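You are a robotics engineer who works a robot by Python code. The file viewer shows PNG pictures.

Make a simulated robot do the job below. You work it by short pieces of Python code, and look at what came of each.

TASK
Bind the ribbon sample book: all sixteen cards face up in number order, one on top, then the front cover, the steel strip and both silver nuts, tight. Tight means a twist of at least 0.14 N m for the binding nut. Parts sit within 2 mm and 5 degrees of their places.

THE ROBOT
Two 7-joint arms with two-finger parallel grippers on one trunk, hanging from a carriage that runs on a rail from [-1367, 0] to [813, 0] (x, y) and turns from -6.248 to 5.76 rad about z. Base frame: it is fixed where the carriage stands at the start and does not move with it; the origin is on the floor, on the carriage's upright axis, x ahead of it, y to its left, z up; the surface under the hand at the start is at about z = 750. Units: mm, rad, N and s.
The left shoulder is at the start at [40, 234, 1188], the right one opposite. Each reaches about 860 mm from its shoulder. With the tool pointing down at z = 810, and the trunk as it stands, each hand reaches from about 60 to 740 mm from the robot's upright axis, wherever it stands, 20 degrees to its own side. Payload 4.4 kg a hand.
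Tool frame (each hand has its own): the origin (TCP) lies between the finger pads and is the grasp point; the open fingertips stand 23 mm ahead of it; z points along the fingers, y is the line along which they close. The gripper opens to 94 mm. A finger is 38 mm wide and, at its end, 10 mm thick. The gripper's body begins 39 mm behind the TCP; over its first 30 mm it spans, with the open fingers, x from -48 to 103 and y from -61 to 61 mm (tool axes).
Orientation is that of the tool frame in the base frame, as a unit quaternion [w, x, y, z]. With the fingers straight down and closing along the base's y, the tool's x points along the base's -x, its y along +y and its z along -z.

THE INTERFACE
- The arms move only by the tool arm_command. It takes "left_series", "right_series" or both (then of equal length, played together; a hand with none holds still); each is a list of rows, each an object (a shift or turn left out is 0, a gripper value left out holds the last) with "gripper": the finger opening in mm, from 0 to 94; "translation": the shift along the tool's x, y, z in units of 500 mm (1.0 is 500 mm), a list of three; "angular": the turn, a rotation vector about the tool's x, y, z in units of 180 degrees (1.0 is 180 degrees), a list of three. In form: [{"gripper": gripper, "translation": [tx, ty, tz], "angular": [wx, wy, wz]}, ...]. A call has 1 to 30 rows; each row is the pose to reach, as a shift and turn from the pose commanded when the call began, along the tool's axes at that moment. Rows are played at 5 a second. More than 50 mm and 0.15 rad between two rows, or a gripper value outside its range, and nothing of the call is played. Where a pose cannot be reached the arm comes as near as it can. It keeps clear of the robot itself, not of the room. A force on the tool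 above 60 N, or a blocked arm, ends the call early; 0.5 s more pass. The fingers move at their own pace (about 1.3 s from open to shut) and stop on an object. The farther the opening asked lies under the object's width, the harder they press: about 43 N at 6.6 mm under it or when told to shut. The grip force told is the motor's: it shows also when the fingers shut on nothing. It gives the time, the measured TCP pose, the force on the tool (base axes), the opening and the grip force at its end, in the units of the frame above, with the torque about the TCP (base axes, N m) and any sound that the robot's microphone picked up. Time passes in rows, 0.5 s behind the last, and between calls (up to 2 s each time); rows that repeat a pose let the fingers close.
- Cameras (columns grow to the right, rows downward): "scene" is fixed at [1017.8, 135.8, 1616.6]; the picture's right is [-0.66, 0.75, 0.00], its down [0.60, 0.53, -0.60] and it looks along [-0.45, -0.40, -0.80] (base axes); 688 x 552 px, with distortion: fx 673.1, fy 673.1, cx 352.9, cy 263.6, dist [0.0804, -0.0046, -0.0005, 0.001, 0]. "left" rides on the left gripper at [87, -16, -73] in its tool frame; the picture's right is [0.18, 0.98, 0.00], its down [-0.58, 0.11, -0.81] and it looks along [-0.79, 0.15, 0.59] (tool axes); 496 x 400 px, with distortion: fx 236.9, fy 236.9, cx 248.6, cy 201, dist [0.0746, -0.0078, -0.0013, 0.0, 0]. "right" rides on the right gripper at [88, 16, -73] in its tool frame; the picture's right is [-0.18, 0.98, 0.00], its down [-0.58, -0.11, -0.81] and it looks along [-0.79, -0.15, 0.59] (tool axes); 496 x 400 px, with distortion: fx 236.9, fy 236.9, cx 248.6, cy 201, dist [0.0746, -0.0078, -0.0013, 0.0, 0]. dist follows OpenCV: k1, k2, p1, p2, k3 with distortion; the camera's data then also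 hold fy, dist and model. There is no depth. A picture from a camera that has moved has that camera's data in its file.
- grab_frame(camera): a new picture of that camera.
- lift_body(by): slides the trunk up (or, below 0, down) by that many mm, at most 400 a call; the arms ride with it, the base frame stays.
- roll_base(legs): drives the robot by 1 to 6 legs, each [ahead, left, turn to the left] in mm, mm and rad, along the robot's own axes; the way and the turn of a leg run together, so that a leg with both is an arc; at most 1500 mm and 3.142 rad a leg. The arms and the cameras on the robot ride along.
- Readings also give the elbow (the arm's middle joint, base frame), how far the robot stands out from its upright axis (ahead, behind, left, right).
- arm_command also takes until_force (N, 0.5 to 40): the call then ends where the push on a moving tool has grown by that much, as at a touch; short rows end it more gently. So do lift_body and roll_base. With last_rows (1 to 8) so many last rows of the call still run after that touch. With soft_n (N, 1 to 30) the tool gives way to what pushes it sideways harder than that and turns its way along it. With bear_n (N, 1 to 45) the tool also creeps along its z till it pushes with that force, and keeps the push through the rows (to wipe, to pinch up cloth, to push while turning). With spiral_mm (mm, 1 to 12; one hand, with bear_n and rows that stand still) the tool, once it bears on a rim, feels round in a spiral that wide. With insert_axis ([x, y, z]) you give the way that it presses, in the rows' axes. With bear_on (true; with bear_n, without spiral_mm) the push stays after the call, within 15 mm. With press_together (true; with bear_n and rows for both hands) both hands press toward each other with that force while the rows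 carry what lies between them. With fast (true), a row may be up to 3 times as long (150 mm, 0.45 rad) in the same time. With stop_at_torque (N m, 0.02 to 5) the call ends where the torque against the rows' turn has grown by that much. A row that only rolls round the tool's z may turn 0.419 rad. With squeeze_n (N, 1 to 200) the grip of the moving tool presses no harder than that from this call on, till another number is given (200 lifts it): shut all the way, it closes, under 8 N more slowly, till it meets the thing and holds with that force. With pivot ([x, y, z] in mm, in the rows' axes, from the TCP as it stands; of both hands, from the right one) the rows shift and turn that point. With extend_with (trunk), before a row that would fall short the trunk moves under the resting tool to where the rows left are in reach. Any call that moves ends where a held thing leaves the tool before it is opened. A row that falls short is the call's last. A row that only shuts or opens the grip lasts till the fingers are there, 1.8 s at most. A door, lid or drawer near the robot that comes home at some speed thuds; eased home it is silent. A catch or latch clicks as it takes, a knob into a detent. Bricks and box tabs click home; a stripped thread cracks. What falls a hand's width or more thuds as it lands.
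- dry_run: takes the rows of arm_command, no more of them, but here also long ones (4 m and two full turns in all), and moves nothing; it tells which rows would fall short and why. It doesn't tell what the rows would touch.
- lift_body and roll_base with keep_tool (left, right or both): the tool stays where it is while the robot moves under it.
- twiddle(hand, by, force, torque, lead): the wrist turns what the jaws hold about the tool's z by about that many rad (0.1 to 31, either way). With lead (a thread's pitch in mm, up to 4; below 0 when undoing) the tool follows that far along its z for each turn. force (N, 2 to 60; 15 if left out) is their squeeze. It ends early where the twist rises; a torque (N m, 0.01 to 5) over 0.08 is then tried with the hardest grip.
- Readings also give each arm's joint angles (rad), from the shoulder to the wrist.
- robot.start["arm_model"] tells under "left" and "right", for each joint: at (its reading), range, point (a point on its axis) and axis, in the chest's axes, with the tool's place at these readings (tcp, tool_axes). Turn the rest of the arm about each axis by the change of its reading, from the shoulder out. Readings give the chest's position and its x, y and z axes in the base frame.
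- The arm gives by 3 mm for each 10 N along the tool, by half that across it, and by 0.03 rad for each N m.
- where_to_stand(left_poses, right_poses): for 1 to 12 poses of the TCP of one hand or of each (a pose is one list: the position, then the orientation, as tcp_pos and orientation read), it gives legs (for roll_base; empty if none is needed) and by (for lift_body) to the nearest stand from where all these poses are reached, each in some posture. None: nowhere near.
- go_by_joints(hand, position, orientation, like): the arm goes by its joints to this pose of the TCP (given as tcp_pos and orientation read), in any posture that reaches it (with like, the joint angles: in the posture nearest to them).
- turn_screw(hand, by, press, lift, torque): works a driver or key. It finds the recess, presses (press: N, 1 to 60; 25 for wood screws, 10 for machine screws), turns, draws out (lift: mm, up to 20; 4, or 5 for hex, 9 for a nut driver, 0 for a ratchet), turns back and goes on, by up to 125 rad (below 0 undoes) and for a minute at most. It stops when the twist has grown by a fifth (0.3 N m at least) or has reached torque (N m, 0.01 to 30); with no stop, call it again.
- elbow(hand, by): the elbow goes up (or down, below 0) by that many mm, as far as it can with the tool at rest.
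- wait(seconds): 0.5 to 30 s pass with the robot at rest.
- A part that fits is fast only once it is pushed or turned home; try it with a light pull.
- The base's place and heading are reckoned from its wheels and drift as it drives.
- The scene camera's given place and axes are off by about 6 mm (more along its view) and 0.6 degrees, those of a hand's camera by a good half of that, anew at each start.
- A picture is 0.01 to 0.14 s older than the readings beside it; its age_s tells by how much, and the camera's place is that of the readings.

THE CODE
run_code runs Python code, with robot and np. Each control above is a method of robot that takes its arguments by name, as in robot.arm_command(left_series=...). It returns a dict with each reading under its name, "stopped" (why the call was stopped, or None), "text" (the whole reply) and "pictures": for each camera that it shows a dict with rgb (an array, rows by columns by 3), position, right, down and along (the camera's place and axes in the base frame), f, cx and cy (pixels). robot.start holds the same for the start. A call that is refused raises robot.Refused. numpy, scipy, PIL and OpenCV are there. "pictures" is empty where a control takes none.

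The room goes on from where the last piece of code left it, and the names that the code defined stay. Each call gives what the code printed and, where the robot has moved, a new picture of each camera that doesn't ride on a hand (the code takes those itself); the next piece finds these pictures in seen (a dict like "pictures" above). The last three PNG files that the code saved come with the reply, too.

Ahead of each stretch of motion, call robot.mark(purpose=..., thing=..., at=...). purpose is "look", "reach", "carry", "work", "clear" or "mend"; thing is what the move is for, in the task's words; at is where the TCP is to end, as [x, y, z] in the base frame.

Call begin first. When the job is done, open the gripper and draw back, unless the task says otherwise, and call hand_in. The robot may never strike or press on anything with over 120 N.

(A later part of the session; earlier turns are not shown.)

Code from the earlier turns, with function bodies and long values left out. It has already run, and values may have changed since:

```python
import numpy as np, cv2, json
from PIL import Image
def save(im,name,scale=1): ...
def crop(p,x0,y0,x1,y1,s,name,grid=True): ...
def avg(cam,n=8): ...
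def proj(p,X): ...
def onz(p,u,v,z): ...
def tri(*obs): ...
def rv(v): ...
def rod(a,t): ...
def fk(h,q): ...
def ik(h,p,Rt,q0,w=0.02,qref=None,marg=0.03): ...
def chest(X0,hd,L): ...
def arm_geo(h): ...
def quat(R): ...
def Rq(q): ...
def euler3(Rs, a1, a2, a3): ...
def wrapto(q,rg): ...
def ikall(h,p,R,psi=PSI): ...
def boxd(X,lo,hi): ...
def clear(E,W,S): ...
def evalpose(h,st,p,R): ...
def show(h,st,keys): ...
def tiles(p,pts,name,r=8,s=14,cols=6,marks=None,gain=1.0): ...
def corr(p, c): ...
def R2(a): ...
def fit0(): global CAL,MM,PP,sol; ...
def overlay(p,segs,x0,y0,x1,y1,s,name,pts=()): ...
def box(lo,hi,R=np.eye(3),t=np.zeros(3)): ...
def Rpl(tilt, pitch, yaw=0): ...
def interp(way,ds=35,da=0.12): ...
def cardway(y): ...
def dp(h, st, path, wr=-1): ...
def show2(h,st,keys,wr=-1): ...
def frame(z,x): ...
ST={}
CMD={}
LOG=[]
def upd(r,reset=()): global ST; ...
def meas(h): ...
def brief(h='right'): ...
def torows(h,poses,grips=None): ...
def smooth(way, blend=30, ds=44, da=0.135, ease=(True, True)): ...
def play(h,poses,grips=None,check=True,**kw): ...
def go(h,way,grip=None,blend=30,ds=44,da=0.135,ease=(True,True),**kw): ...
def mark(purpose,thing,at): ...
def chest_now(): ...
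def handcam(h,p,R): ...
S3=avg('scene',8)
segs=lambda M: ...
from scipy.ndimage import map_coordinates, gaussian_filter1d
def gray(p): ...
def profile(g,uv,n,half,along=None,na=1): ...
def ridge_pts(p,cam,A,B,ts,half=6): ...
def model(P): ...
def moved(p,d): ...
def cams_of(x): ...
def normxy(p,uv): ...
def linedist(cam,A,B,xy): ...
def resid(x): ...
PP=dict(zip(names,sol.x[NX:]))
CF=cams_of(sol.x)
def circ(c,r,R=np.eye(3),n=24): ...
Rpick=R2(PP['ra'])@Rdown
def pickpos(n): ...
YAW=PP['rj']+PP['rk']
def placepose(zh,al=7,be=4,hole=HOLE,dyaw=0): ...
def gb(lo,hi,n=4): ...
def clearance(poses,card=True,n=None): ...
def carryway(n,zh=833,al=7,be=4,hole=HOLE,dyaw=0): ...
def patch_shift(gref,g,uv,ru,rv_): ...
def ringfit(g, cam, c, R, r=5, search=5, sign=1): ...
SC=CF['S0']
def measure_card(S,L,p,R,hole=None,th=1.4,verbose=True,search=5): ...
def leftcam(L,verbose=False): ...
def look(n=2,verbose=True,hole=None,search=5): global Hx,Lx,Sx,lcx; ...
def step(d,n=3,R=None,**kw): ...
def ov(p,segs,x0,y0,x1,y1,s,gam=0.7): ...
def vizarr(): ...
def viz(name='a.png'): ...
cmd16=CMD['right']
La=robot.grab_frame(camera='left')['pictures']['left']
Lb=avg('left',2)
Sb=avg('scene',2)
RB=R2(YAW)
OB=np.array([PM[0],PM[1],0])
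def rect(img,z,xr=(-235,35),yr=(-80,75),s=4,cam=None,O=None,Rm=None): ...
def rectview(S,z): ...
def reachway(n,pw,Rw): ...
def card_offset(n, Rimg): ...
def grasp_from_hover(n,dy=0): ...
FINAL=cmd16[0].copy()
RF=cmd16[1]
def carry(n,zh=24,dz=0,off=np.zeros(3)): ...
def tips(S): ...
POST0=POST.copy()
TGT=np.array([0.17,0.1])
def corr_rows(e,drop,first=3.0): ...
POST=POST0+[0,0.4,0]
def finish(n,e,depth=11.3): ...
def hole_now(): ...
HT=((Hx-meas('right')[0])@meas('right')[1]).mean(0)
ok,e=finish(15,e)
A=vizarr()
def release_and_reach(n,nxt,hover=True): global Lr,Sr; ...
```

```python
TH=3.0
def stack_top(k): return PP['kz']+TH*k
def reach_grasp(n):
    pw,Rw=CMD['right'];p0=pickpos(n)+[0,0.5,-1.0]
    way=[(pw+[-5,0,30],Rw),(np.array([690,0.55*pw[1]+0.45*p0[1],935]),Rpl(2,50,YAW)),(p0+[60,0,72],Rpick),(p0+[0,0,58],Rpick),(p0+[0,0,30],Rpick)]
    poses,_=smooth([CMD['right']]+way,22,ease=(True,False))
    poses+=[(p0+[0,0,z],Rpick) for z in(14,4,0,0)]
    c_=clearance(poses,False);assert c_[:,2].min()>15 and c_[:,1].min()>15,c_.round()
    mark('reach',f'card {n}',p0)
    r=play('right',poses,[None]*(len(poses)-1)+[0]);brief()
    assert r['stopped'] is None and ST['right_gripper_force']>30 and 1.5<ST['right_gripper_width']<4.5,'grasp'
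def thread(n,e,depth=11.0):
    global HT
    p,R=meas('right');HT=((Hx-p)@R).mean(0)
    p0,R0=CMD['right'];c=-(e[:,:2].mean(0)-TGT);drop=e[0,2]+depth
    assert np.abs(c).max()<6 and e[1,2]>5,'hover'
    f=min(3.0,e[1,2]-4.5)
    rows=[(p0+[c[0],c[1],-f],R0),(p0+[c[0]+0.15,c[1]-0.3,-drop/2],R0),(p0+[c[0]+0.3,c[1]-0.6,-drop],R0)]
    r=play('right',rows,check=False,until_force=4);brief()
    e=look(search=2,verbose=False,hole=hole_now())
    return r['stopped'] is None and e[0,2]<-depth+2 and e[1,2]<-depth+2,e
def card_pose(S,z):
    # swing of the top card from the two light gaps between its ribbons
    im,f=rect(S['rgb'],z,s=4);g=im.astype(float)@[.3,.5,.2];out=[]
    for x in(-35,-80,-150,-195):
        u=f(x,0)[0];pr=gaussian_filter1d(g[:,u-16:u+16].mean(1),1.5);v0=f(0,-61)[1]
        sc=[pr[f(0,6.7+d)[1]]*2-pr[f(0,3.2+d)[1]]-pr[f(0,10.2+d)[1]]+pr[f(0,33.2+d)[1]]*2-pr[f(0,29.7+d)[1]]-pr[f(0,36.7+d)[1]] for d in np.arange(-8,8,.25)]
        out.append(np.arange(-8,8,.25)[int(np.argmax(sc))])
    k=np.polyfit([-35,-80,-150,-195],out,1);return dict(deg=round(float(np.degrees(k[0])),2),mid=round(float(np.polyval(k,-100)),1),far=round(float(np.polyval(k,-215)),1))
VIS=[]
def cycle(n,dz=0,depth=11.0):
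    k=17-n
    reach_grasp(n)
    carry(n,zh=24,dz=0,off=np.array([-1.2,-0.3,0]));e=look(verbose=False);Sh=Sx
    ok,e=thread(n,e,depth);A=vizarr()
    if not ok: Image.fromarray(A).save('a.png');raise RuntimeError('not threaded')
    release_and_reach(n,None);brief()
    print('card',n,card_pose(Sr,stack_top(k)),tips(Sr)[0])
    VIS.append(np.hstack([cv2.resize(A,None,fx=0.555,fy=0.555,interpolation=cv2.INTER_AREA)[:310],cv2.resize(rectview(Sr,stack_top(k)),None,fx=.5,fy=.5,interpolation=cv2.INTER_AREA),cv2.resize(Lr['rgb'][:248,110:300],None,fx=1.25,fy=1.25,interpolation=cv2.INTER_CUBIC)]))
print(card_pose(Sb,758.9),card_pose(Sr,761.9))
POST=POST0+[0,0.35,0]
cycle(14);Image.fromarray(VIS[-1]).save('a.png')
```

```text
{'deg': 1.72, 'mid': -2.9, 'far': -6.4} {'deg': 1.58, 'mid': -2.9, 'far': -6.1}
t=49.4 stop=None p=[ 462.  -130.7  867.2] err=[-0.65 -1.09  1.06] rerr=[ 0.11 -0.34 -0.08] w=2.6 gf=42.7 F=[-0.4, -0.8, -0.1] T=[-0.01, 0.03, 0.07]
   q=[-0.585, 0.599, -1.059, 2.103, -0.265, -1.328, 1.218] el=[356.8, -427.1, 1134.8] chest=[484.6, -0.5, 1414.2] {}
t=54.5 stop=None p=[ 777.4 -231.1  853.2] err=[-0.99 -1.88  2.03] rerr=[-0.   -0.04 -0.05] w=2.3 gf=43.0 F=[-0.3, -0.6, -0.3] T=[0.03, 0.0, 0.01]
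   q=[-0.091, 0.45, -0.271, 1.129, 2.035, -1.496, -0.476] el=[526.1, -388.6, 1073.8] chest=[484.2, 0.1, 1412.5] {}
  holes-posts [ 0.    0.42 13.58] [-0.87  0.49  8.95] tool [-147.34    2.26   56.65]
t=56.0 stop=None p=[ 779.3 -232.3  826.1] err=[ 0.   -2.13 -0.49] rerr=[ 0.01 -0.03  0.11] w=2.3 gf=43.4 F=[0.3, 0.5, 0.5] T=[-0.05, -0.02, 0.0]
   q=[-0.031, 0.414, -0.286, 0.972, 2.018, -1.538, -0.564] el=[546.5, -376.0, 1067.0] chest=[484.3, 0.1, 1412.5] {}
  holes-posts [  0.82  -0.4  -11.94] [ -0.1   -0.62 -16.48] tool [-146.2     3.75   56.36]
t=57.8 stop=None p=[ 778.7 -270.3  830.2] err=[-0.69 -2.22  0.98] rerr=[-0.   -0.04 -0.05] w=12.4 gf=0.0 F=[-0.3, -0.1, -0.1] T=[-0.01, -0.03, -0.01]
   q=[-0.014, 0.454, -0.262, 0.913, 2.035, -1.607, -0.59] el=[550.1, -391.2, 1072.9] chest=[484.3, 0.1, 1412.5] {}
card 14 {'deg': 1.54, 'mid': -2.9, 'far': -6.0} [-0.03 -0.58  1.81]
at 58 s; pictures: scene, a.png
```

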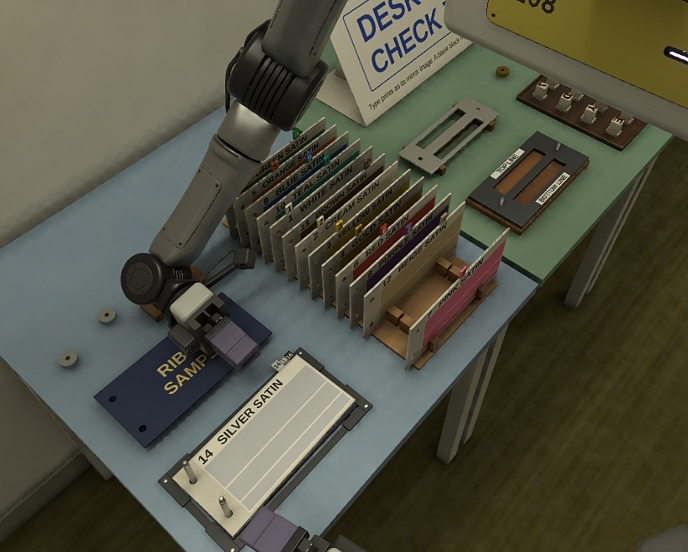

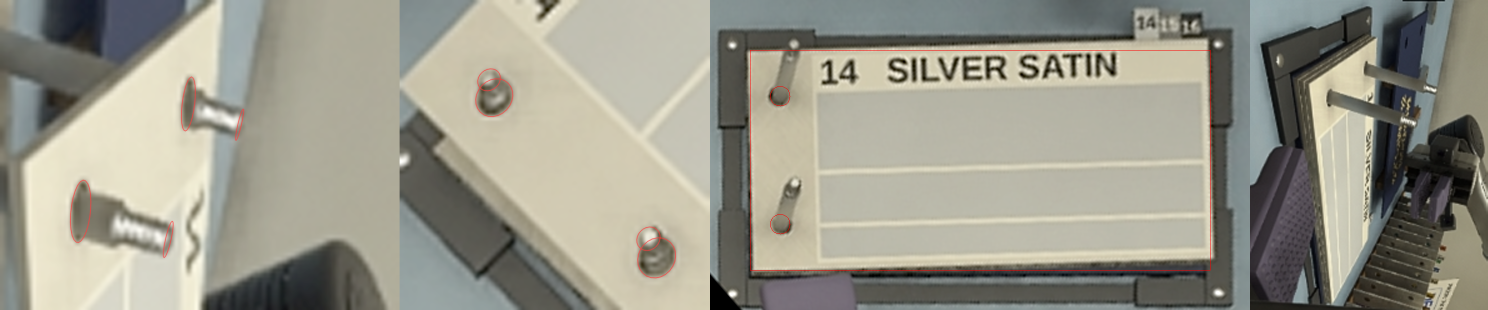

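```python
POST=POST0+[0,0.15,0]
def thread(n,e,depth=11.0):
    global HT
    p,R=meas('right');HT=((Hx-p)@R).mean(0)
    assert np.abs(e[:,:2]).max()<6 and e[1,2]>5,'hover'
    if abs(e[0,0]-e[1,0])>1.3:   # card sits askew in the fingers: square it over the tips first
        play('right',corr_rows(e,e[1,2]+3.0),check=False);e=look(search=2.5,verbose=False,hole=hole_now())
    p0,R0=CMD['right'];c=-(e[:,:2].mean(0)-TGT);drop=e[0,2]+depth
    f=min(3.0,abs(e[1,2]-4.5));s=drop/24
    rows=[(p0+[c[0],c[1],-f],R0),(p0+[c[0]+0.07*s,c[1]-0.15*s,-drop/2],R0),(p0+[c[0]+0.15*s,c[1]-0.3*s,-drop],R0)]
    r=play('right',rows,check=False,until_force=4);brief()
    e=look(search=2,verbose=False,hole=hole_now())
    return r['stopped'] is None and e[0,2]<-depth+2 and e[1,2]<-depth+2,e
def brief(h='right'):
    p,R=meas(h);pc,Rc=CMD[h]
    print(f"t={ST['clock']} stop={ST['stopped']} p={p} err={p-pc} w={ST[h+'_gripper_width']} gf={ST[h+'_gripper_force']} F={ST[h+'_wrist_force']} T={ST[h+'_wrist_torque']} el={ST[h+'_elbow']}",{k:v for k,v in LOG[-1].items() if not(k.startswith(('left','right','chest','trunk','robot','stands')) or k in('clock','stopped'))} or '')
try:
    for n in(13,12,11):cycle(n)
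finally:
    Image.fromarray(np.vstack(VIS[-3:])).save('b.png')
```

```text
t=62.7 stop=None p=[ 459.8 -339.9  867.6] err=[-1.9  -1.95  1.46] w=2.9 gf=42.8 F=[0.3, 0.6, 0.3] T=[0.01, 0.0, 0.08] el=[378.1, -544.5, 1267.9] 
t=67.6 stop=None p=[ 776.9 -231.8  854.1] err=[-1.49 -2.58  2.93] w=2.5 gf=43.2 F=[0.4, 0.1, -0.4] T=[-0.02, 0.01, 0.02] el=[537.7, -415.3, 1087.3] 
  holes-posts [ 1.35 -0.72 14.1 ] [ 0.9  -0.64  9.53] tool [-149.34    2.07   56.28]
t=69.1 stop=None p=[ 775.5 -231.2  828.2] err=[-2.09 -2.45  2.13] w=2.5 gf=43.3 F=[0.3, -0.1, -0.3] T=[-0.01, 0.0, -0.02] el=[553.3, -398.6, 1076.1] 
  holes-posts [ -0.1    0.31 -11.01] [ -0.49   0.03 -15.67] tool [-149.16    2.45   56.67]
t=70.9 stop=None p=[ 776.1 -269.8  828.4] err=[-1.58 -3.14 -0.3 ] w=12.7 gf=0.6 F=[-0.2, -0.4, 0.6] T=[0.01, -0.01, -0.01] el=[557.7, -409.5, 1084.4] 
card 13 {'deg': 2.01, 'mid': 5.7, 'far': 1.7} [ 0.1  -2.44  0.33]
t=75.8 stop=None p=[ 460.  -183.2  866.7] err=[-2.41 -1.51  0.56] w=2.7 gf=43.2 F=[0.0, 0.3, 0.3] T=[-0.05, 0.01, 0.04] el=[334.7, -448.2, 1171.0] 
t=80.7 stop=None p=[ 776.3 -230.6  852. ] err=[-2.09 -1.38  0.83] w=2.7 gf=43.2 F=[1.1, -0.2, -1.5] T=[-0.05, 0.0, -0.01] el=[523.2, -380.7, 1069.7] 
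  holes-posts [-0.87 -0.7  12.97] [-1.26 -0.79  8.17] tool [-147.6     2.43   55.17]
t=82.2 stop=None p=[ 777.8 -229.7  829.7] err=[-1.98 -1.03  2.5 ] w=2.7 gf=42.8 F=[0.1, 0.4, -0.5] T=[0.02, 0.0, -0.08] el=[538.2, -369.2, 1063.5] 
  holes-posts [ 0.85  0.74 -9.71] [  0.3    0.49 -14.33] tool [-147.76    2.19   55.65]
t=83.8 stop=None p=[ 779.1 -268.1  830.8] err=[-0.77 -1.52  0.97] w=12.4 gf=0.4 F=[0.2, -0.7, -0.2] T=[0.01, -0.02, 0.0] el=[548.9, -383.6, 1069.8] 
card 12 {'deg': 1.47, 'mid': 6.6, 'far': 3.7} [-0.1  -2.44  0.24]
t=88.4 stop=None p=[ 459.1 -469.4  866.6] err=[-2.   -1.24  0.46] w=2.4 gf=43.0 F=[0.2, 0.2, 0.5] T=[0.01, 0.0, 0.03] el=[227.2, -303.9, 1192.4] 
t=93.1 stop=None p=[ 779.  -230.2  851.4] err=[ 0.61 -0.98  0.23] w=2.5 gf=42.9 F=[-0.9, 0.2, -1.2] T=[-0.01, 0.01, 0.0] el=[519.9, -319.9, 1049.4] 
  holes-posts [ 4.27  0.73 12.8 ] [3.89 0.68 8.3 ] tool [-150.12    2.78   55.75]
t=94.5 stop=None p=[ 775.1 -231.1  827.1] err=[ 0.47 -0.98 -0.27] w=2.5 gf=43.1 F=[-0.5, 0.8, 0.4] T=[0.0, 0.02, 0.07] el=[535.1, -317.9, 1048.0] 
  holes-posts [  0.7   -0.23 -11.07] [  0.23  -0.57 -15.68] tool [-150.43    3.39   55.3 ]
t=96.3 stop=None p=[ 773.9 -270.4  831.7] err=[-0.82 -2.37  1.7 ] w=12.6 gf=0.1 F=[-0.7, -0.4, 0.5] T=[0.02, 0.0, -0.03] el=[542.1, -339.0, 1052.5] 
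card 11 {'deg': 1.8, 'mid': -4.1, 'far': -7.7} [-0.97 -0.8   1.23]
at 96 s; pictures: scene, b.png
```

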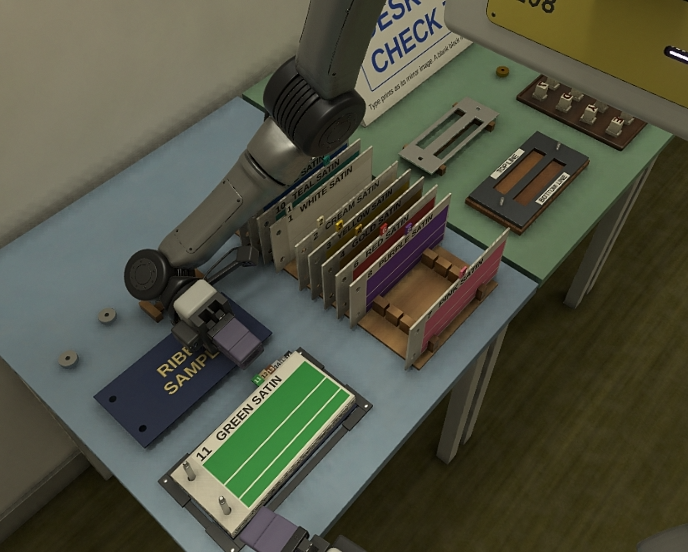

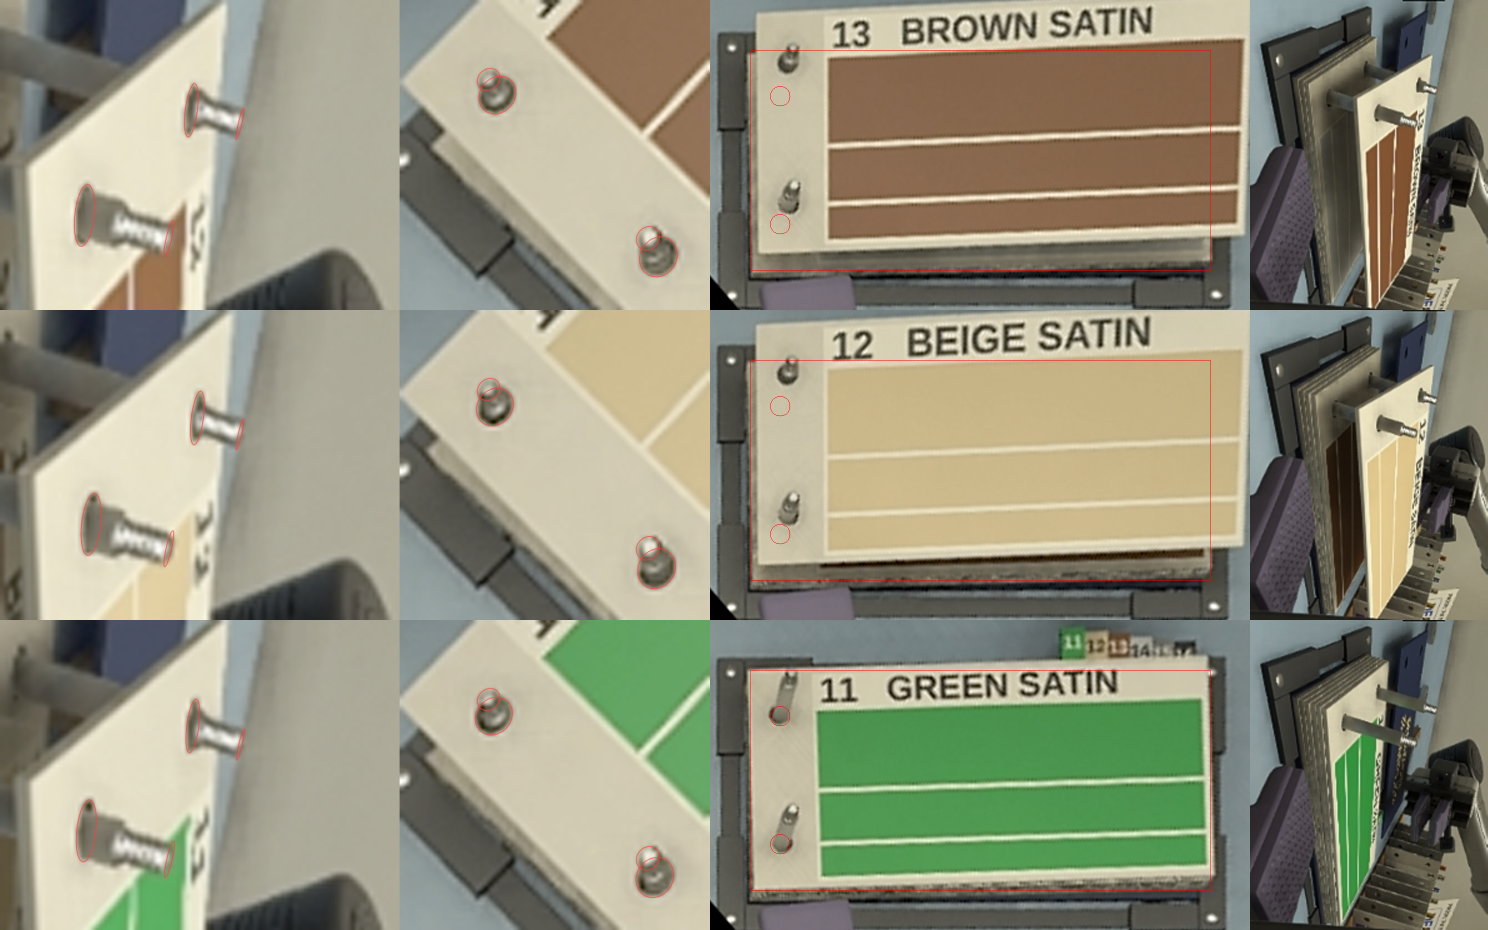

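```python
Lz=avg('left',6);Sz=avg('scene',6);lcz=leftcam(Lz)
def stackbox(k,dz=0): return [[OB+RB@[x,y,0]+[0,0,stack_top(k)+dz] for x,y in((15,-55),(15,55),(-215,55),(-215,-55),(15,-55))]]
Image.fromarray(ov(lcz,stackbox(6)+stackbox(0),125,10,275,250,5)).save('a.png')
Image.fromarray(np.vstack([rectview(Sz,stack_top(6)),rectview(Sz,stack_top(1))])).save('b.png')
```

```text
at 96 s; pictures: a.png, b.png
```

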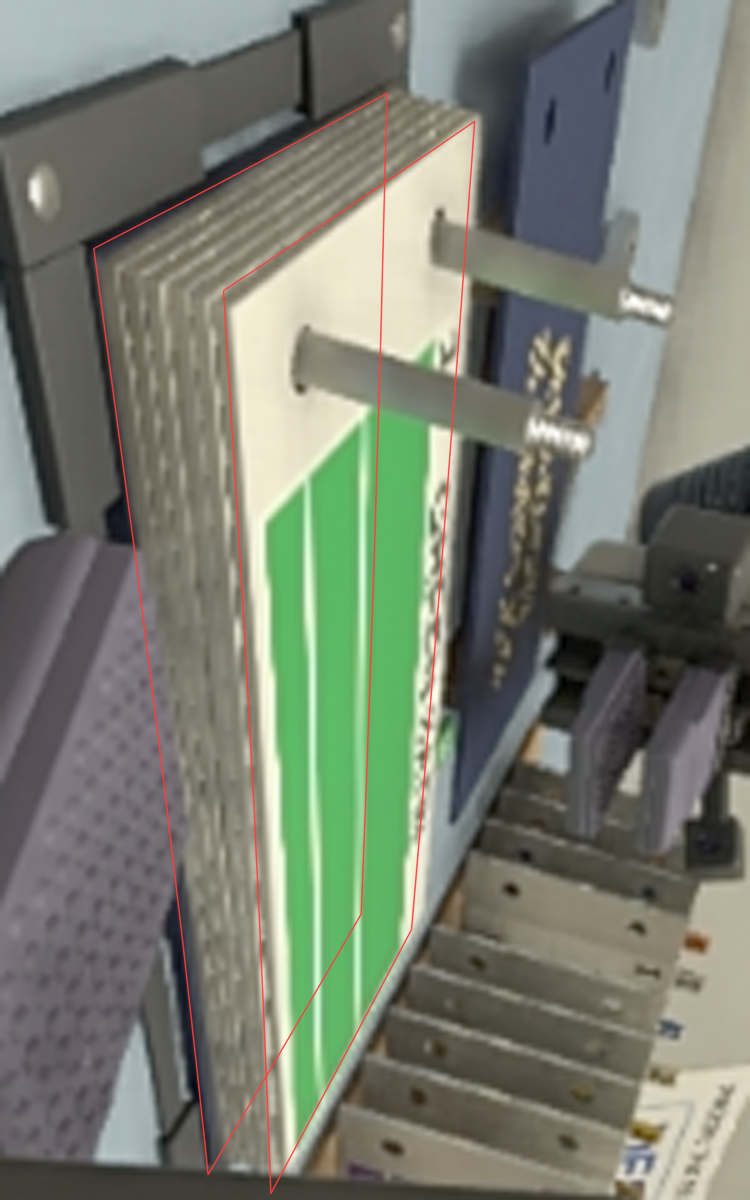

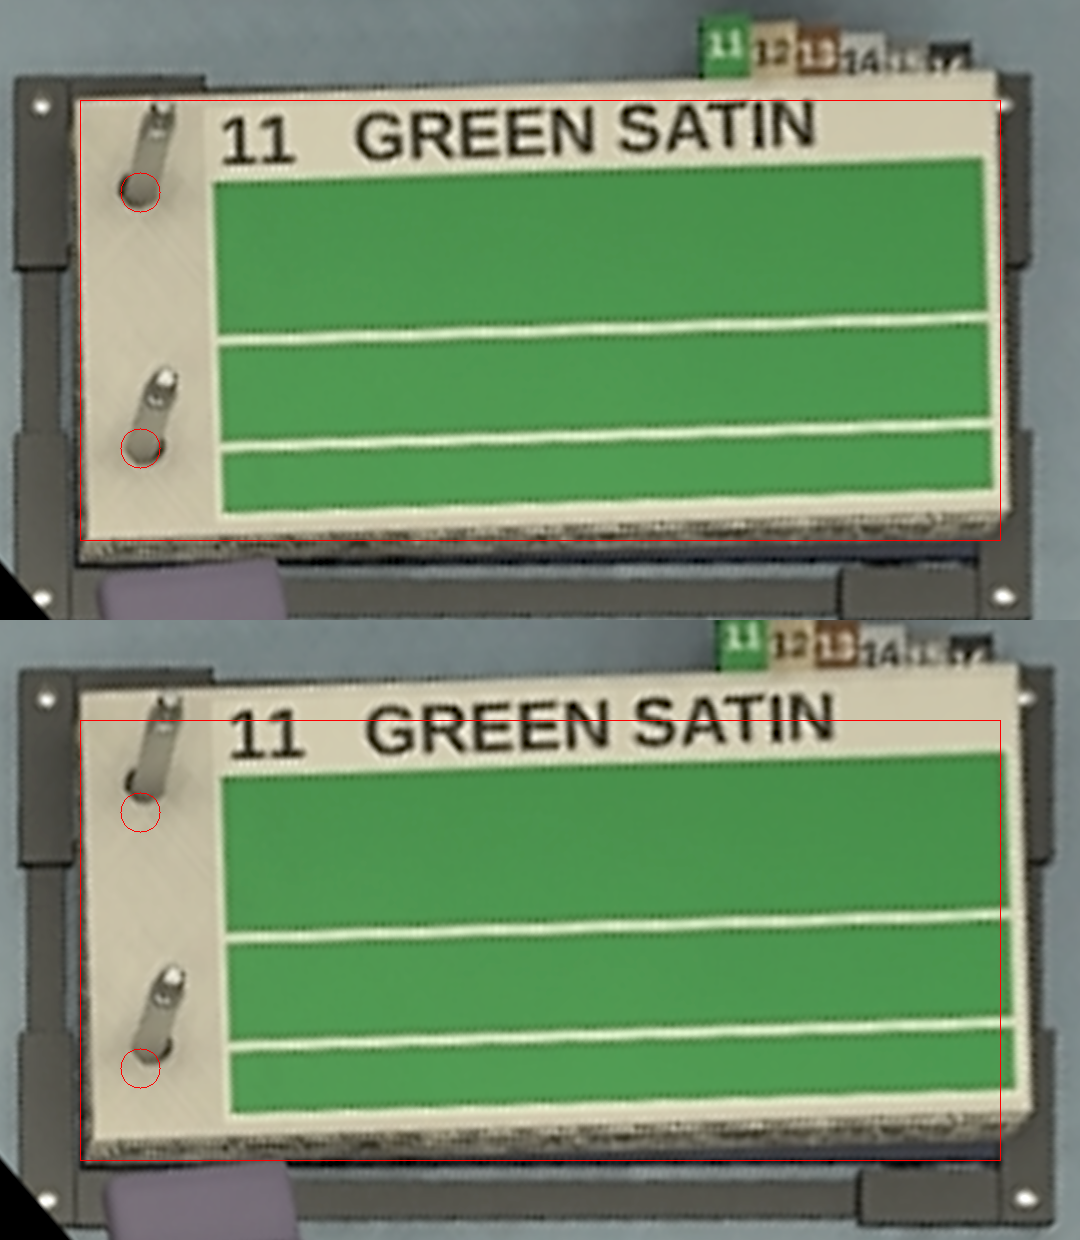

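```python
sgp=[circ(X,3) for X in POST0]+[circ(X-[0,0,10],4) for X in POST0]
Image.fromarray(np.vstack([np.hstack([ov(c_,sgp,215,58,270,108,10),ov(dict(SC,rgb=s_['rgb']),sgp,177,455,227,505,10)]) for c_,s_ in((CF['L3'],S3),(lcz,Sz))])).save('a.png')
# top card's ribbon corners seen by both cameras
tiles(Lz,{'r1':(178.2,114.5),'c':(171,71),'c2':(221,33.5)},'b.png',r=6,s=16,cols=3)
tiles(Sz,{'r1':tuple(proj(SC,OB+RB@[-20.7,48.2,0]+[0,0,stack_top(6)])[0]),'c':tuple(proj(SC,OB+RB@[13,54.5,0]+[0,0,stack_top(6)])[0]),'c2':tuple(proj(SC,OB+RB@[16.5,-55.5,0]+[0,0,stack_top(6)])[0])},'c.png',r=6,s=16,cols=3)
print(tri((lcz,178.2,114.5),(SC,*proj(SC,OB+RB@[-20.7,48.2,0]+[0,0,stack_top(6)])[0])),stack_top(6))
```

```text
(array([ 904.2 , -127.31,  775.95]), [array([-0. ,  0.1]), array([-0.,  0.])]) 773.9054964745196
at 96 s; pictures: a.png, b.png, c.png
```

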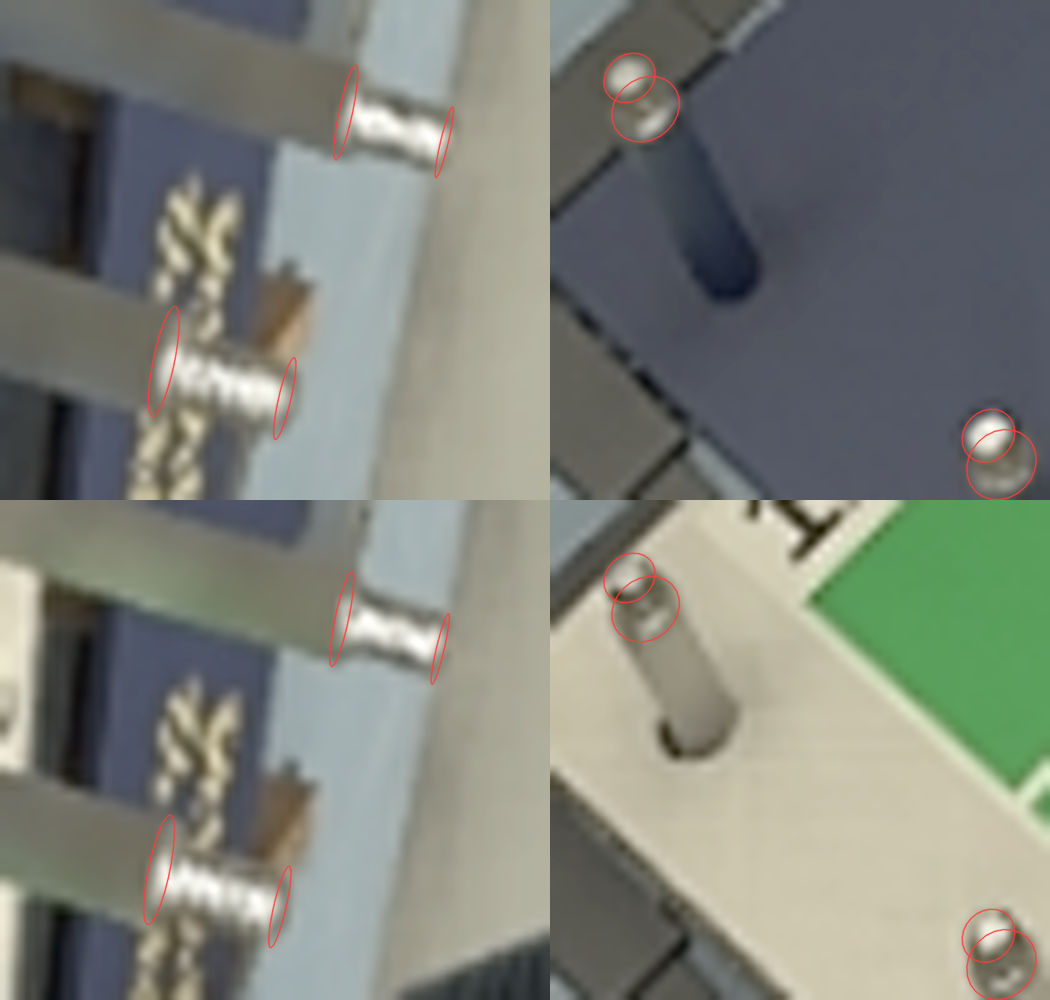

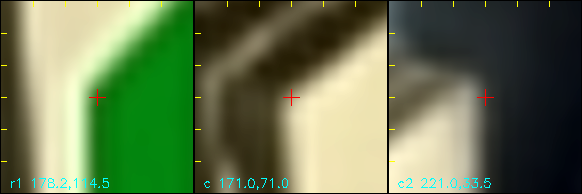

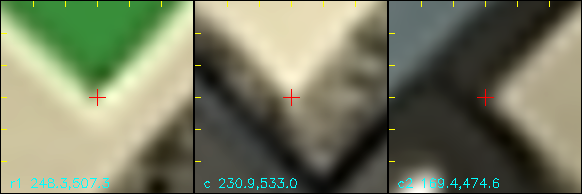

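```python
TH=3.2
def release_and_reach(n,nxt,hover=True):
    p0,R0=CMD['right'];pw=p0-R0[:,2]*48
    mark('clear',f'card {n}',pw)
    play('right',[(p0,R0)]+[(p0+(pw-p0)*f,R0) for f in(0.15,0.5,0.85,1)],[12.5]*5,check=False)
    global Lr,Sr
    Lr=avg('left',2);Sr=avg('scene',2)
def cycle(n,depth=11.0,check=True):
    k=17-n
    reach_grasp(n)
    carry(n,zh=24,dz=0,off=np.array([-1.5,-0.1,0]));e=look(verbose=False)
    ok,e=thread(n,e,depth);A=vizarr()
    if not ok: Image.fromarray(A).save('a.png');raise RuntimeError('not threaded')
    release_and_reach(n,None);brief()
    cp=card_pose(Sr,stack_top(k));print('card',n,cp)
    VIS.append(np.hstack([cv2.resize(A,None,fx=0.555,fy=0.555,interpolation=cv2.INTER_AREA)[:310],cv2.resize(rectview(Sr,stack_top(k)),None,fx=.5,fy=.5,interpolation=cv2.INTER_AREA),cv2.resize(Lr['rgb'][:248,110:300],None,fx=1.25,fy=1.25,interpolation=cv2.INTER_CUBIC)]))
    if check: assert -5<cp['mid']<0,'look at the pile'
try:
    for n in(10,9,8):cycle(n)
finally:
    Image.fromarray(np.vstack(VIS[-3:])).save('b.png')
```

```text
t=101.1 stop=None p=[ 460.4 -391.5  867.3] err=[-1.06 -1.47  1.16] w=2.6 gf=43.3 F=[-0.3, 0.2, 0.4] T=[-0.01, 0.01, 0.12] el=[215.7, -260.2, 1202.5] 
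t=106.0 stop=None p=[ 777.4 -229.2  853.2] err=[-0.69 -0.18  2.03] w=2.6 gf=42.9 F=[-0.7, -0.2, -0.3] T=[0.0, -0.01, 0.0] el=[512.6, -313.3, 1049.1] 
  holes-posts [ 1.06 -0.21 13.1 ] [0.98 0.1  8.26] tool [-148.7     1.57   54.56]
t=107.4 stop=None p=[ 776.6 -229.4  829.3] err=[-0.79 -0.24  2.23] w=2.6 gf=43.1 F=[0.2, 0.4, -1.4] T=[-0.03, 0.02, 0.04] el=[534.9, -317.1, 1046.7] 
  holes-posts [  0.92   0.15 -10.66] [  0.43  -0.22 -15.47] tool [-149.21    2.     54.56]
t=109.3 stop=None p=[ 777.8 -279.5  829.1] err=[ 0.29 -2.45 -1.3 ] w=12.9 gf=0.1 F=[-0.3, -0.1, -0.2] T=[-0.03, -0.01, -0.01] el=[547.6, -343.1, 1055.1] 
card 10 {'deg': 1.77, 'mid': -4.0, 'far': -7.6}
t=114.0 stop=None p=[ 460.4 -418.2  867.2] err=[-0.94 -2.12  1.06] w=2.7 gf=43.0 F=[-0.5, 0.7, 0.1] T=[0.0, 0.02, 0.06] el=[229.7, -249.6, 1187.5] 
t=118.9 stop=None p=[ 777.7 -229.9  851.5] err=[-0.39 -0.88  0.33] w=2.8 gf=43.3 F=[0.6, 0.4, -0.1] T=[-0.07, 0.0, 0.01] el=[515.8, -312.9, 1047.4] 
  holes-posts [ 1.03  0.79 12.77] [0.88 0.79 7.91] tool [-148.17    2.41   56.  ]
t=120.3 stop=None p=[ 776.8 -231.9  828.2] err=[-0.66 -1.9   0.8 ] w=2.8 gf=42.9 F=[0.1, 0.4, -0.4] T=[0.01, -0.03, 0.1] el=[539.3, -317.1, 1045.4] 
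  holes-posts [  0.35  -0.22 -10.86] [  0.06  -0.47 -15.57] tool [-148.66    2.23   56.05]
t=122.2 stop=None p=[ 776.3 -279.6  831.4] err=[-1.27 -1.71  0.68] w=12.6 gf=0.1 F=[-0.3, -0.8, -0.3] T=[0.0, 0.03, 0.03] el=[548.1, -341.3, 1050.8] 
card 9 {'deg': 0.92, 'mid': -2.6, 'far': -4.4}
t=126.8 stop=None p=[ 460.3 -208.9  866.9] err=[-1.99 -1.16  0.76] w=2.2 gf=43.0 F=[0.7, 0.8, -0.5] T=[0.04, -0.01, 0.14] el=[209.2, -303.2, 1221.7] 
t=131.6 stop=None p=[ 776.5 -229.4  850.2] err=[-1.59 -0.38 -0.97] w=2.5 gf=43.5 F=[0.3, -0.1, -0.8] T=[0.01, -0.01, 0.02] el=[515.7, -316.8, 1047.5] 
  holes-posts [-0.29  0.33 11.61] [-0.5   0.51  6.78] tool [-148.      3.48   55.11]
t=133.0 stop=None p=[ 777.8 -230.6  828.3] err=[-1.   -0.98 -0.26] w=2.5 gf=42.7 F=[-2.1, 0.4, 0.5] T=[-0.02, -0.06, 0.07] el=[534.2, -319.1, 1046.2] 
  holes-posts [ 1.01 -0.13 -9.92] [  0.58  -0.56 -14.65] tool [-148.      3.42   55.1 ]
t=135.3 stop=None p=[ 778.5 -281.3  832.7] err=[-0.41 -3.8   0.82] w=12.2 gf=0.2 F=[0.3, 0.3, 0.1] T=[0.02, -0.05, 0.04] el=[549.2, -344.5, 1056.3] 
card 8 {'deg': -1.07, 'mid': 1.8, 'far': 3.9}
Traceback (most recent call last):
  File "code39", line 20, in <module>
    for n in(10,9,8):cycle(n)
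                     ~~~~~^^^
  File "code39", line 18, in cycle
    if check: assert -5<cp['mid']<0,'look at the pile'
                     ^^^^^^^^^^^^^^
AssertionError: look at the pile
at 135 s; pictures: scene, b.png
```

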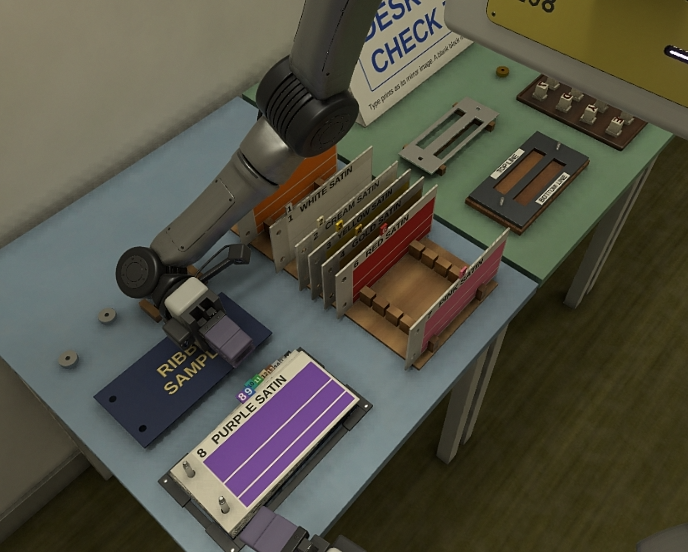

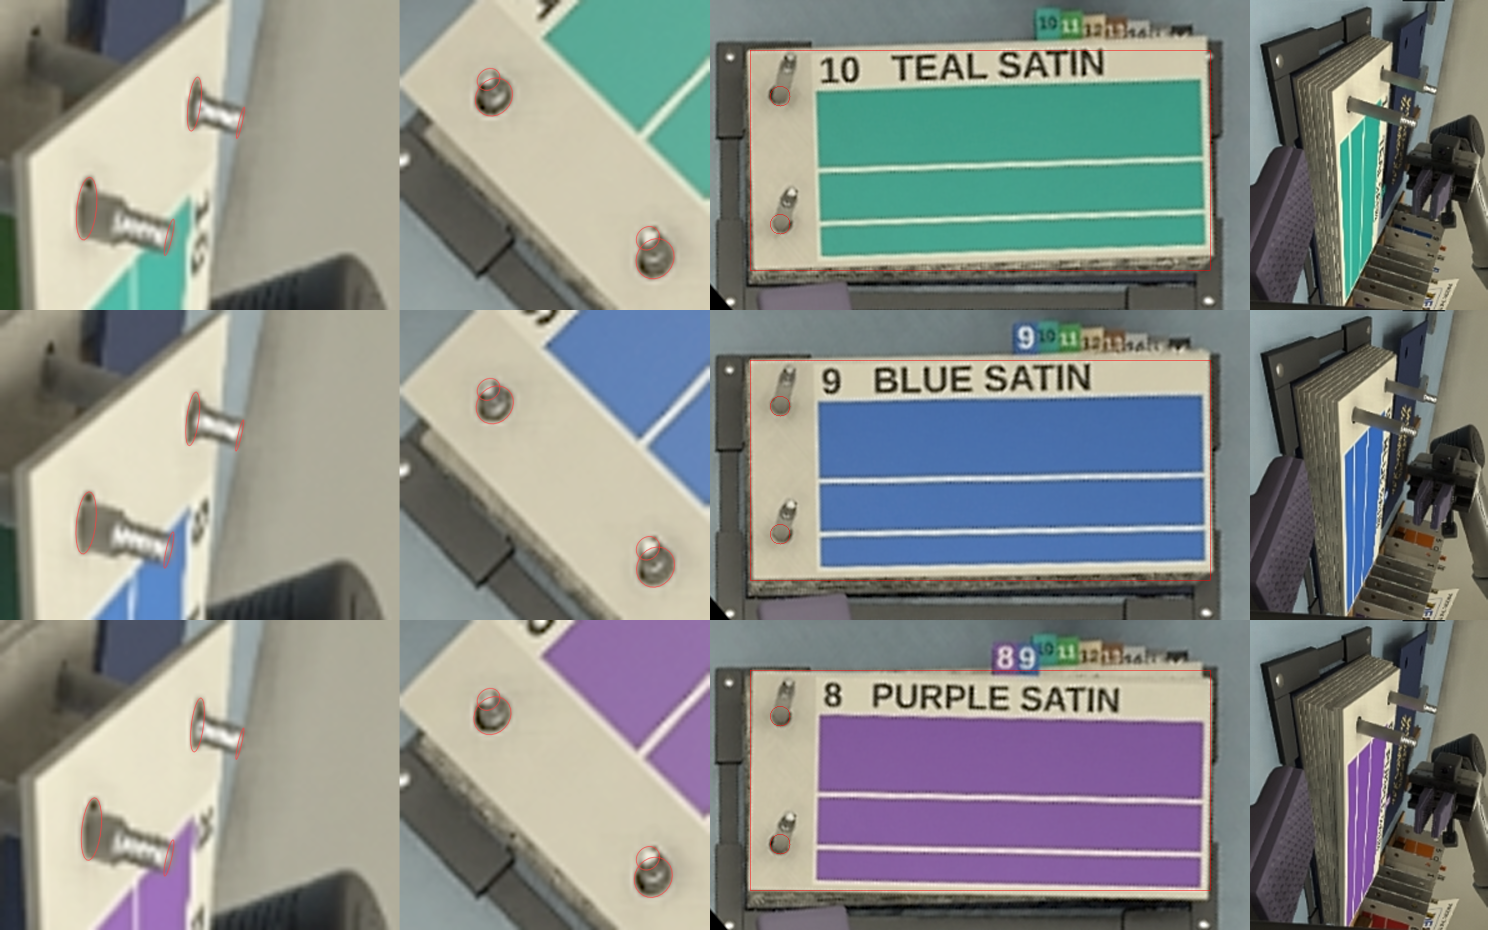

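```python
DRIFT=np.array([-0.35,-0.05])
def thread(n,e,depth=11.0):
    global HT
    p,R=meas('right');HT=((Hx-p)@R).mean(0)
    assert np.abs(e[:,:2]).max()<6 and e[1,2]>5,'hover'
    if abs(e[0,0]-e[1,0])>1.3:
        play('right',corr_rows(e,e[1,2]+3.0),check=False);e=look(search=2.5,verbose=False,hole=hole_now())
    p0,R0=CMD['right'];c=-(e[:,:2].mean(0)-TGT);drop=e[0,2]+depth
    f=min(3.0,abs(e[1,2]-4.5));s=drop/24
    rows=[(p0+[*c,-f],R0),(p0+[*(c+DRIFT*s/2),-drop/2],R0),(p0+[*(c+DRIFT*s),-drop],R0)]
    r=play('right',rows,check=False,until_force=4);brief()
    e=look(search=2,verbose=False,hole=hole_now())
    return r['stopped'] is None and e[0,2]<-depth+2 and e[1,2]<-depth+2,e
def hanging(L):
    uv=proj(leftcam(L),OB+RB@[-12,-45,0]+[0,0,812])[0].round().astype(int);c=L['rgb'][uv[1]-1:uv[1]+2,uv[0]-1:uv[0]+2].reshape(-1,3).mean(0)
    return c[0]>150 and c[0]>c[2]+8,c
print(hanging(La),hanging(Lb),hanging(Lr))
try:
    for n in(7,6,5):
        cycle(n,check=False);h=hanging(Lr);print(h);assert not h[0]
finally:
    Image.fromarray(np.vstack(VIS[-3:])).save('b.png')
```

```text
(np.True_, array([211.33, 203.11, 172.44])) (np.False_, array([134.67, 151.44, 153.11])) (np.False_, array([128.44, 144.67, 146.44]))
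t=139.9 stop=None p=[ 462.8 -105.5  866.6] err=[ 0.03 -1.93  0.46] w=2.3 gf=43.4 F=[0.8, -0.9, 0.0] T=[-0.02, -0.02, 0.11] el=[237.8, -288.8, 1179.1] 
t=144.8 stop=None p=[ 776.3 -232.   852.6] err=[-1.79 -2.98  1.43] w=2.3 gf=43.1 F=[0.5, -0.2, -1.0] T=[-0.01, 0.02, 0.0] el=[517.1, -321.9, 1048.8] 
  holes-posts [-1.32 -1.06 12.98] [-1.99 -1.2   8.05] tool [-147.38    1.93   55.42]
t=146.2 stop=None p=[ 778.5 -230.   830. ] err=[-1.07 -2.16  2.81] w=2.3 gf=42.8 F=[-1.0, 0.4, 0.2] T=[-0.02, -0.02, -0.02] el=[537.6, -321.7, 1047.6] 
  holes-posts [  0.31   0.58 -10.77] [ -0.34   0.09 -15.73] tool [-146.89    0.88   55.18]
t=147.9 stop=None p=[ 778.4 -277.2  830.7] err=[-1.28 -1.48  0.19] w=12.1 gf=0.0 F=[-0.6, 0.2, 0.0] T=[-0.02, 0.0, 0.01] el=[551.0, -346.3, 1056.4] 
card 7 {'deg': 1.62, 'mid': -3.8, 'far': -7.1}
(np.False_, array([131.56, 147.44, 149.22]))
t=152.7 stop=None p=[ 460.6 -234.5  865.4] err=[-1.58 -0.72 -0.74] w=2.4 gf=43.2 F=[-0.1, -1.0, -0.1] T=[-0.05, 0.01, 0.04] el=[217.2, -334.8, 1226.6] 
t=157.6 stop=None p=[ 777.1 -229.4  851.4] err=[-0.99 -0.38  0.23] w=2.4 gf=42.9 F=[-0.2, -0.6, 0.1] T=[-0.07, 0.02, -0.03] el=[518.5, -313.5, 1050.8] 
  holes-posts [ 0.49  0.14 12.17] [0.05 0.34 7.57] tool [-148.53    2.     53.91]
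t=159.0 stop=None p=[ 777.4 -229.7  829.1] err=[-0.26 -0.5   1.1 ] w=2.4 gf=43.1 F=[0.4, 0.9, -0.2] T=[-0.02, 0.02, -0.02] el=[537.3, -316.0, 1050.1] 
  holes-posts [ 0.03  0.19 -9.37] [ -0.39   0.08 -13.67] tool [-147.6     3.04   54.25]
t=160.9 stop=None p=[ 777.4 -277.9  832.1] err=[-0.37 -0.81  0.78] w=12.4 gf=0.1 F=[1.0, 0.3, 0.0] T=[0.03, 0.0, 0.01] el=[550.5, -342.8, 1055.5] 
card 6 {'deg': 1.69, 'mid': -4.0, 'far': -7.4}
(np.False_, array([132.  , 148.22, 149.67]))
t=165.4 stop=None p=[ 461.  -442.8  864.5] err=[-0.22 -0.68 -1.64] w=2.3 gf=43.2 F=[0.6, -0.5, -1.4] T=[-0.02, -0.01, 0.03] el=[243.7, -249.7, 1168.9] 
t=170.3 stop=None p=[ 776.2 -231.   853.2] err=[-1.89 -1.98  2.03] w=2.3 gf=43.4 F=[-0.6, -0.1, -1.0] T=[-0.04, 0.01, -0.02] el=[516.0, -317.9, 1048.3] 
  holes-posts [-0.69 -3.33 12.7 ] [-0.75 -3.48  7.93] tool [-148.38    1.71   52.58]
t=171.6 stop=None p=[ 778.  -226.8  829.7] err=[-0.64 -1.24  2.23] w=2.3 gf=43.4 F=[-0.7, -0.3, -0.9] T=[0.01, -0.04, 0.05] el=[536.0, -313.9, 1048.0] 
  holes-posts [  0.72   0.65 -10.25] [  0.56   0.18 -14.94] tool [-147.96    1.94   51.94]
t=173.5 stop=None p=[ 777.6 -276.1  831.2] err=[-1.15 -2.65  0.41] w=12.3 gf=0.1 F=[-0.2, 0.5, 1.1] T=[0.01, -0.02, -0.02] el=[551.1, -346.3, 1054.5] 
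card 5 {'deg': 0.62, 'mid': -2.0, 'far': -3.2}
(np.False_, array([131.44, 147.33, 149.78]))
at 174 s; pictures: scene, b.png
```

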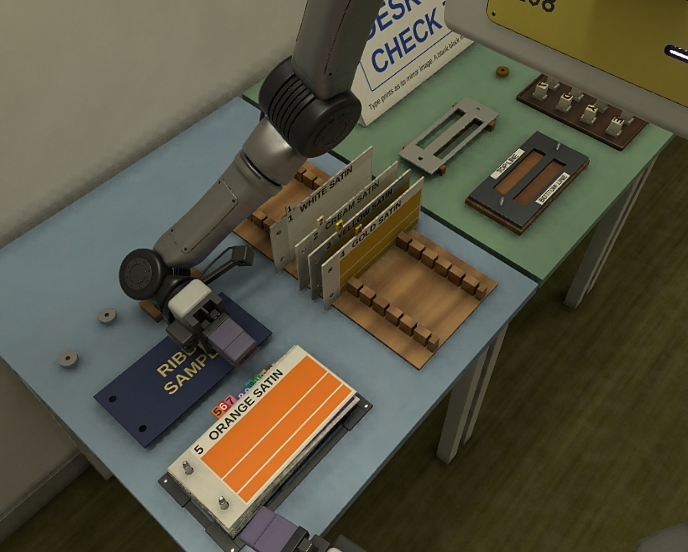

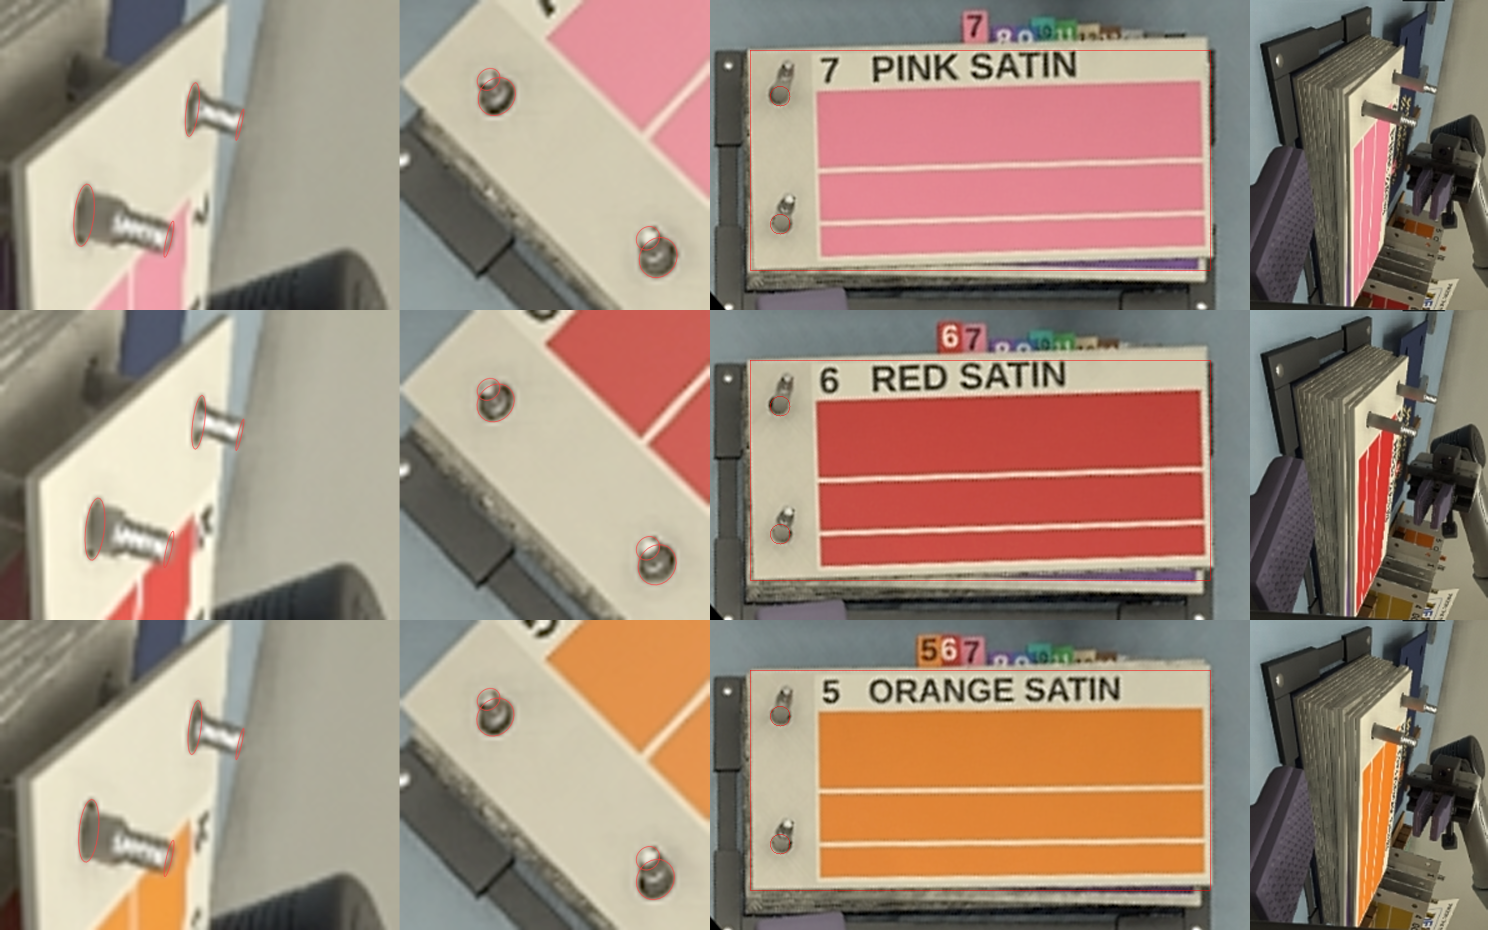

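```python
try:
    for n in(4,3):
        cycle(n,depth=10.7,check=False);h=hanging(Lr);print(h);assert not h[0]
finally:
    Image.fromarray(np.vstack(VIS[-2:])).save('b.png')
Lz=avg('left',4);lcz=leftcam(Lz)
Image.fromarray(ov(lcz,stackbox(14)+stackbox(0),125,10,275,250,5)).save('a.png')
```

```text
t=179.1 stop=None p=[ 460.5 -260.1  866.9] err=[-1.56 -0.28  0.76] w=2.1 gf=42.5 F=[0.3, -1.6, 0.8] T=[-0.09, 0.01, 0.03] el=[206.5, -189.2, 1221.8] 
t=183.8 stop=None p=[ 777.1 -230.7  849.7] err=[-0.99 -1.68 -1.47] w=2.1 gf=43.4 F=[0.0, 0.0, -1.7] T=[-0.03, 0.01, 0.0] el=[517.7, -320.2, 1046.1] 
  holes-posts [ 0.38 -0.65 11.89] [ 0.35 -0.59  7.04] tool [-148.      3.5    55.53]
t=185.2 stop=None p=[ 776.5 -229.8  830.1] err=[-1.07 -1.46  1.52] w=2.1 gf=43.2 F=[0.2, -0.1, -0.2] T=[-0.01, 0.05, -0.01] el=[529.9, -318.0, 1049.6] 
  holes-posts [-0.07  0.46 -9.47] [ -0.21   0.06 -14.17] tool [-148.44    1.93   55.22]
t=187.0 stop=None p=[ 776.6 -278.1  832.4] err=[-1.08 -1.87  0.49] w=12.3 gf=0.1 F=[-0.6, -0.1, 0.4] T=[0.0, 0.01, -0.01] el=[544.2, -344.4, 1053.4] 
card 4 {'deg': -3.48, 'mid': -3.7, 'far': 3.3}
(np.True_, array([222.33, 215.22, 183.11]))
Traceback (most recent call last):
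  File "code41", line 4, in <module>
    cycle(n,depth=10.7,check=False);h=hanging(Lr);print(h);assert not h[0]
                                                                  ^^^^^^^^
AssertionError
at 187 s; pictures: scene, b.png
```

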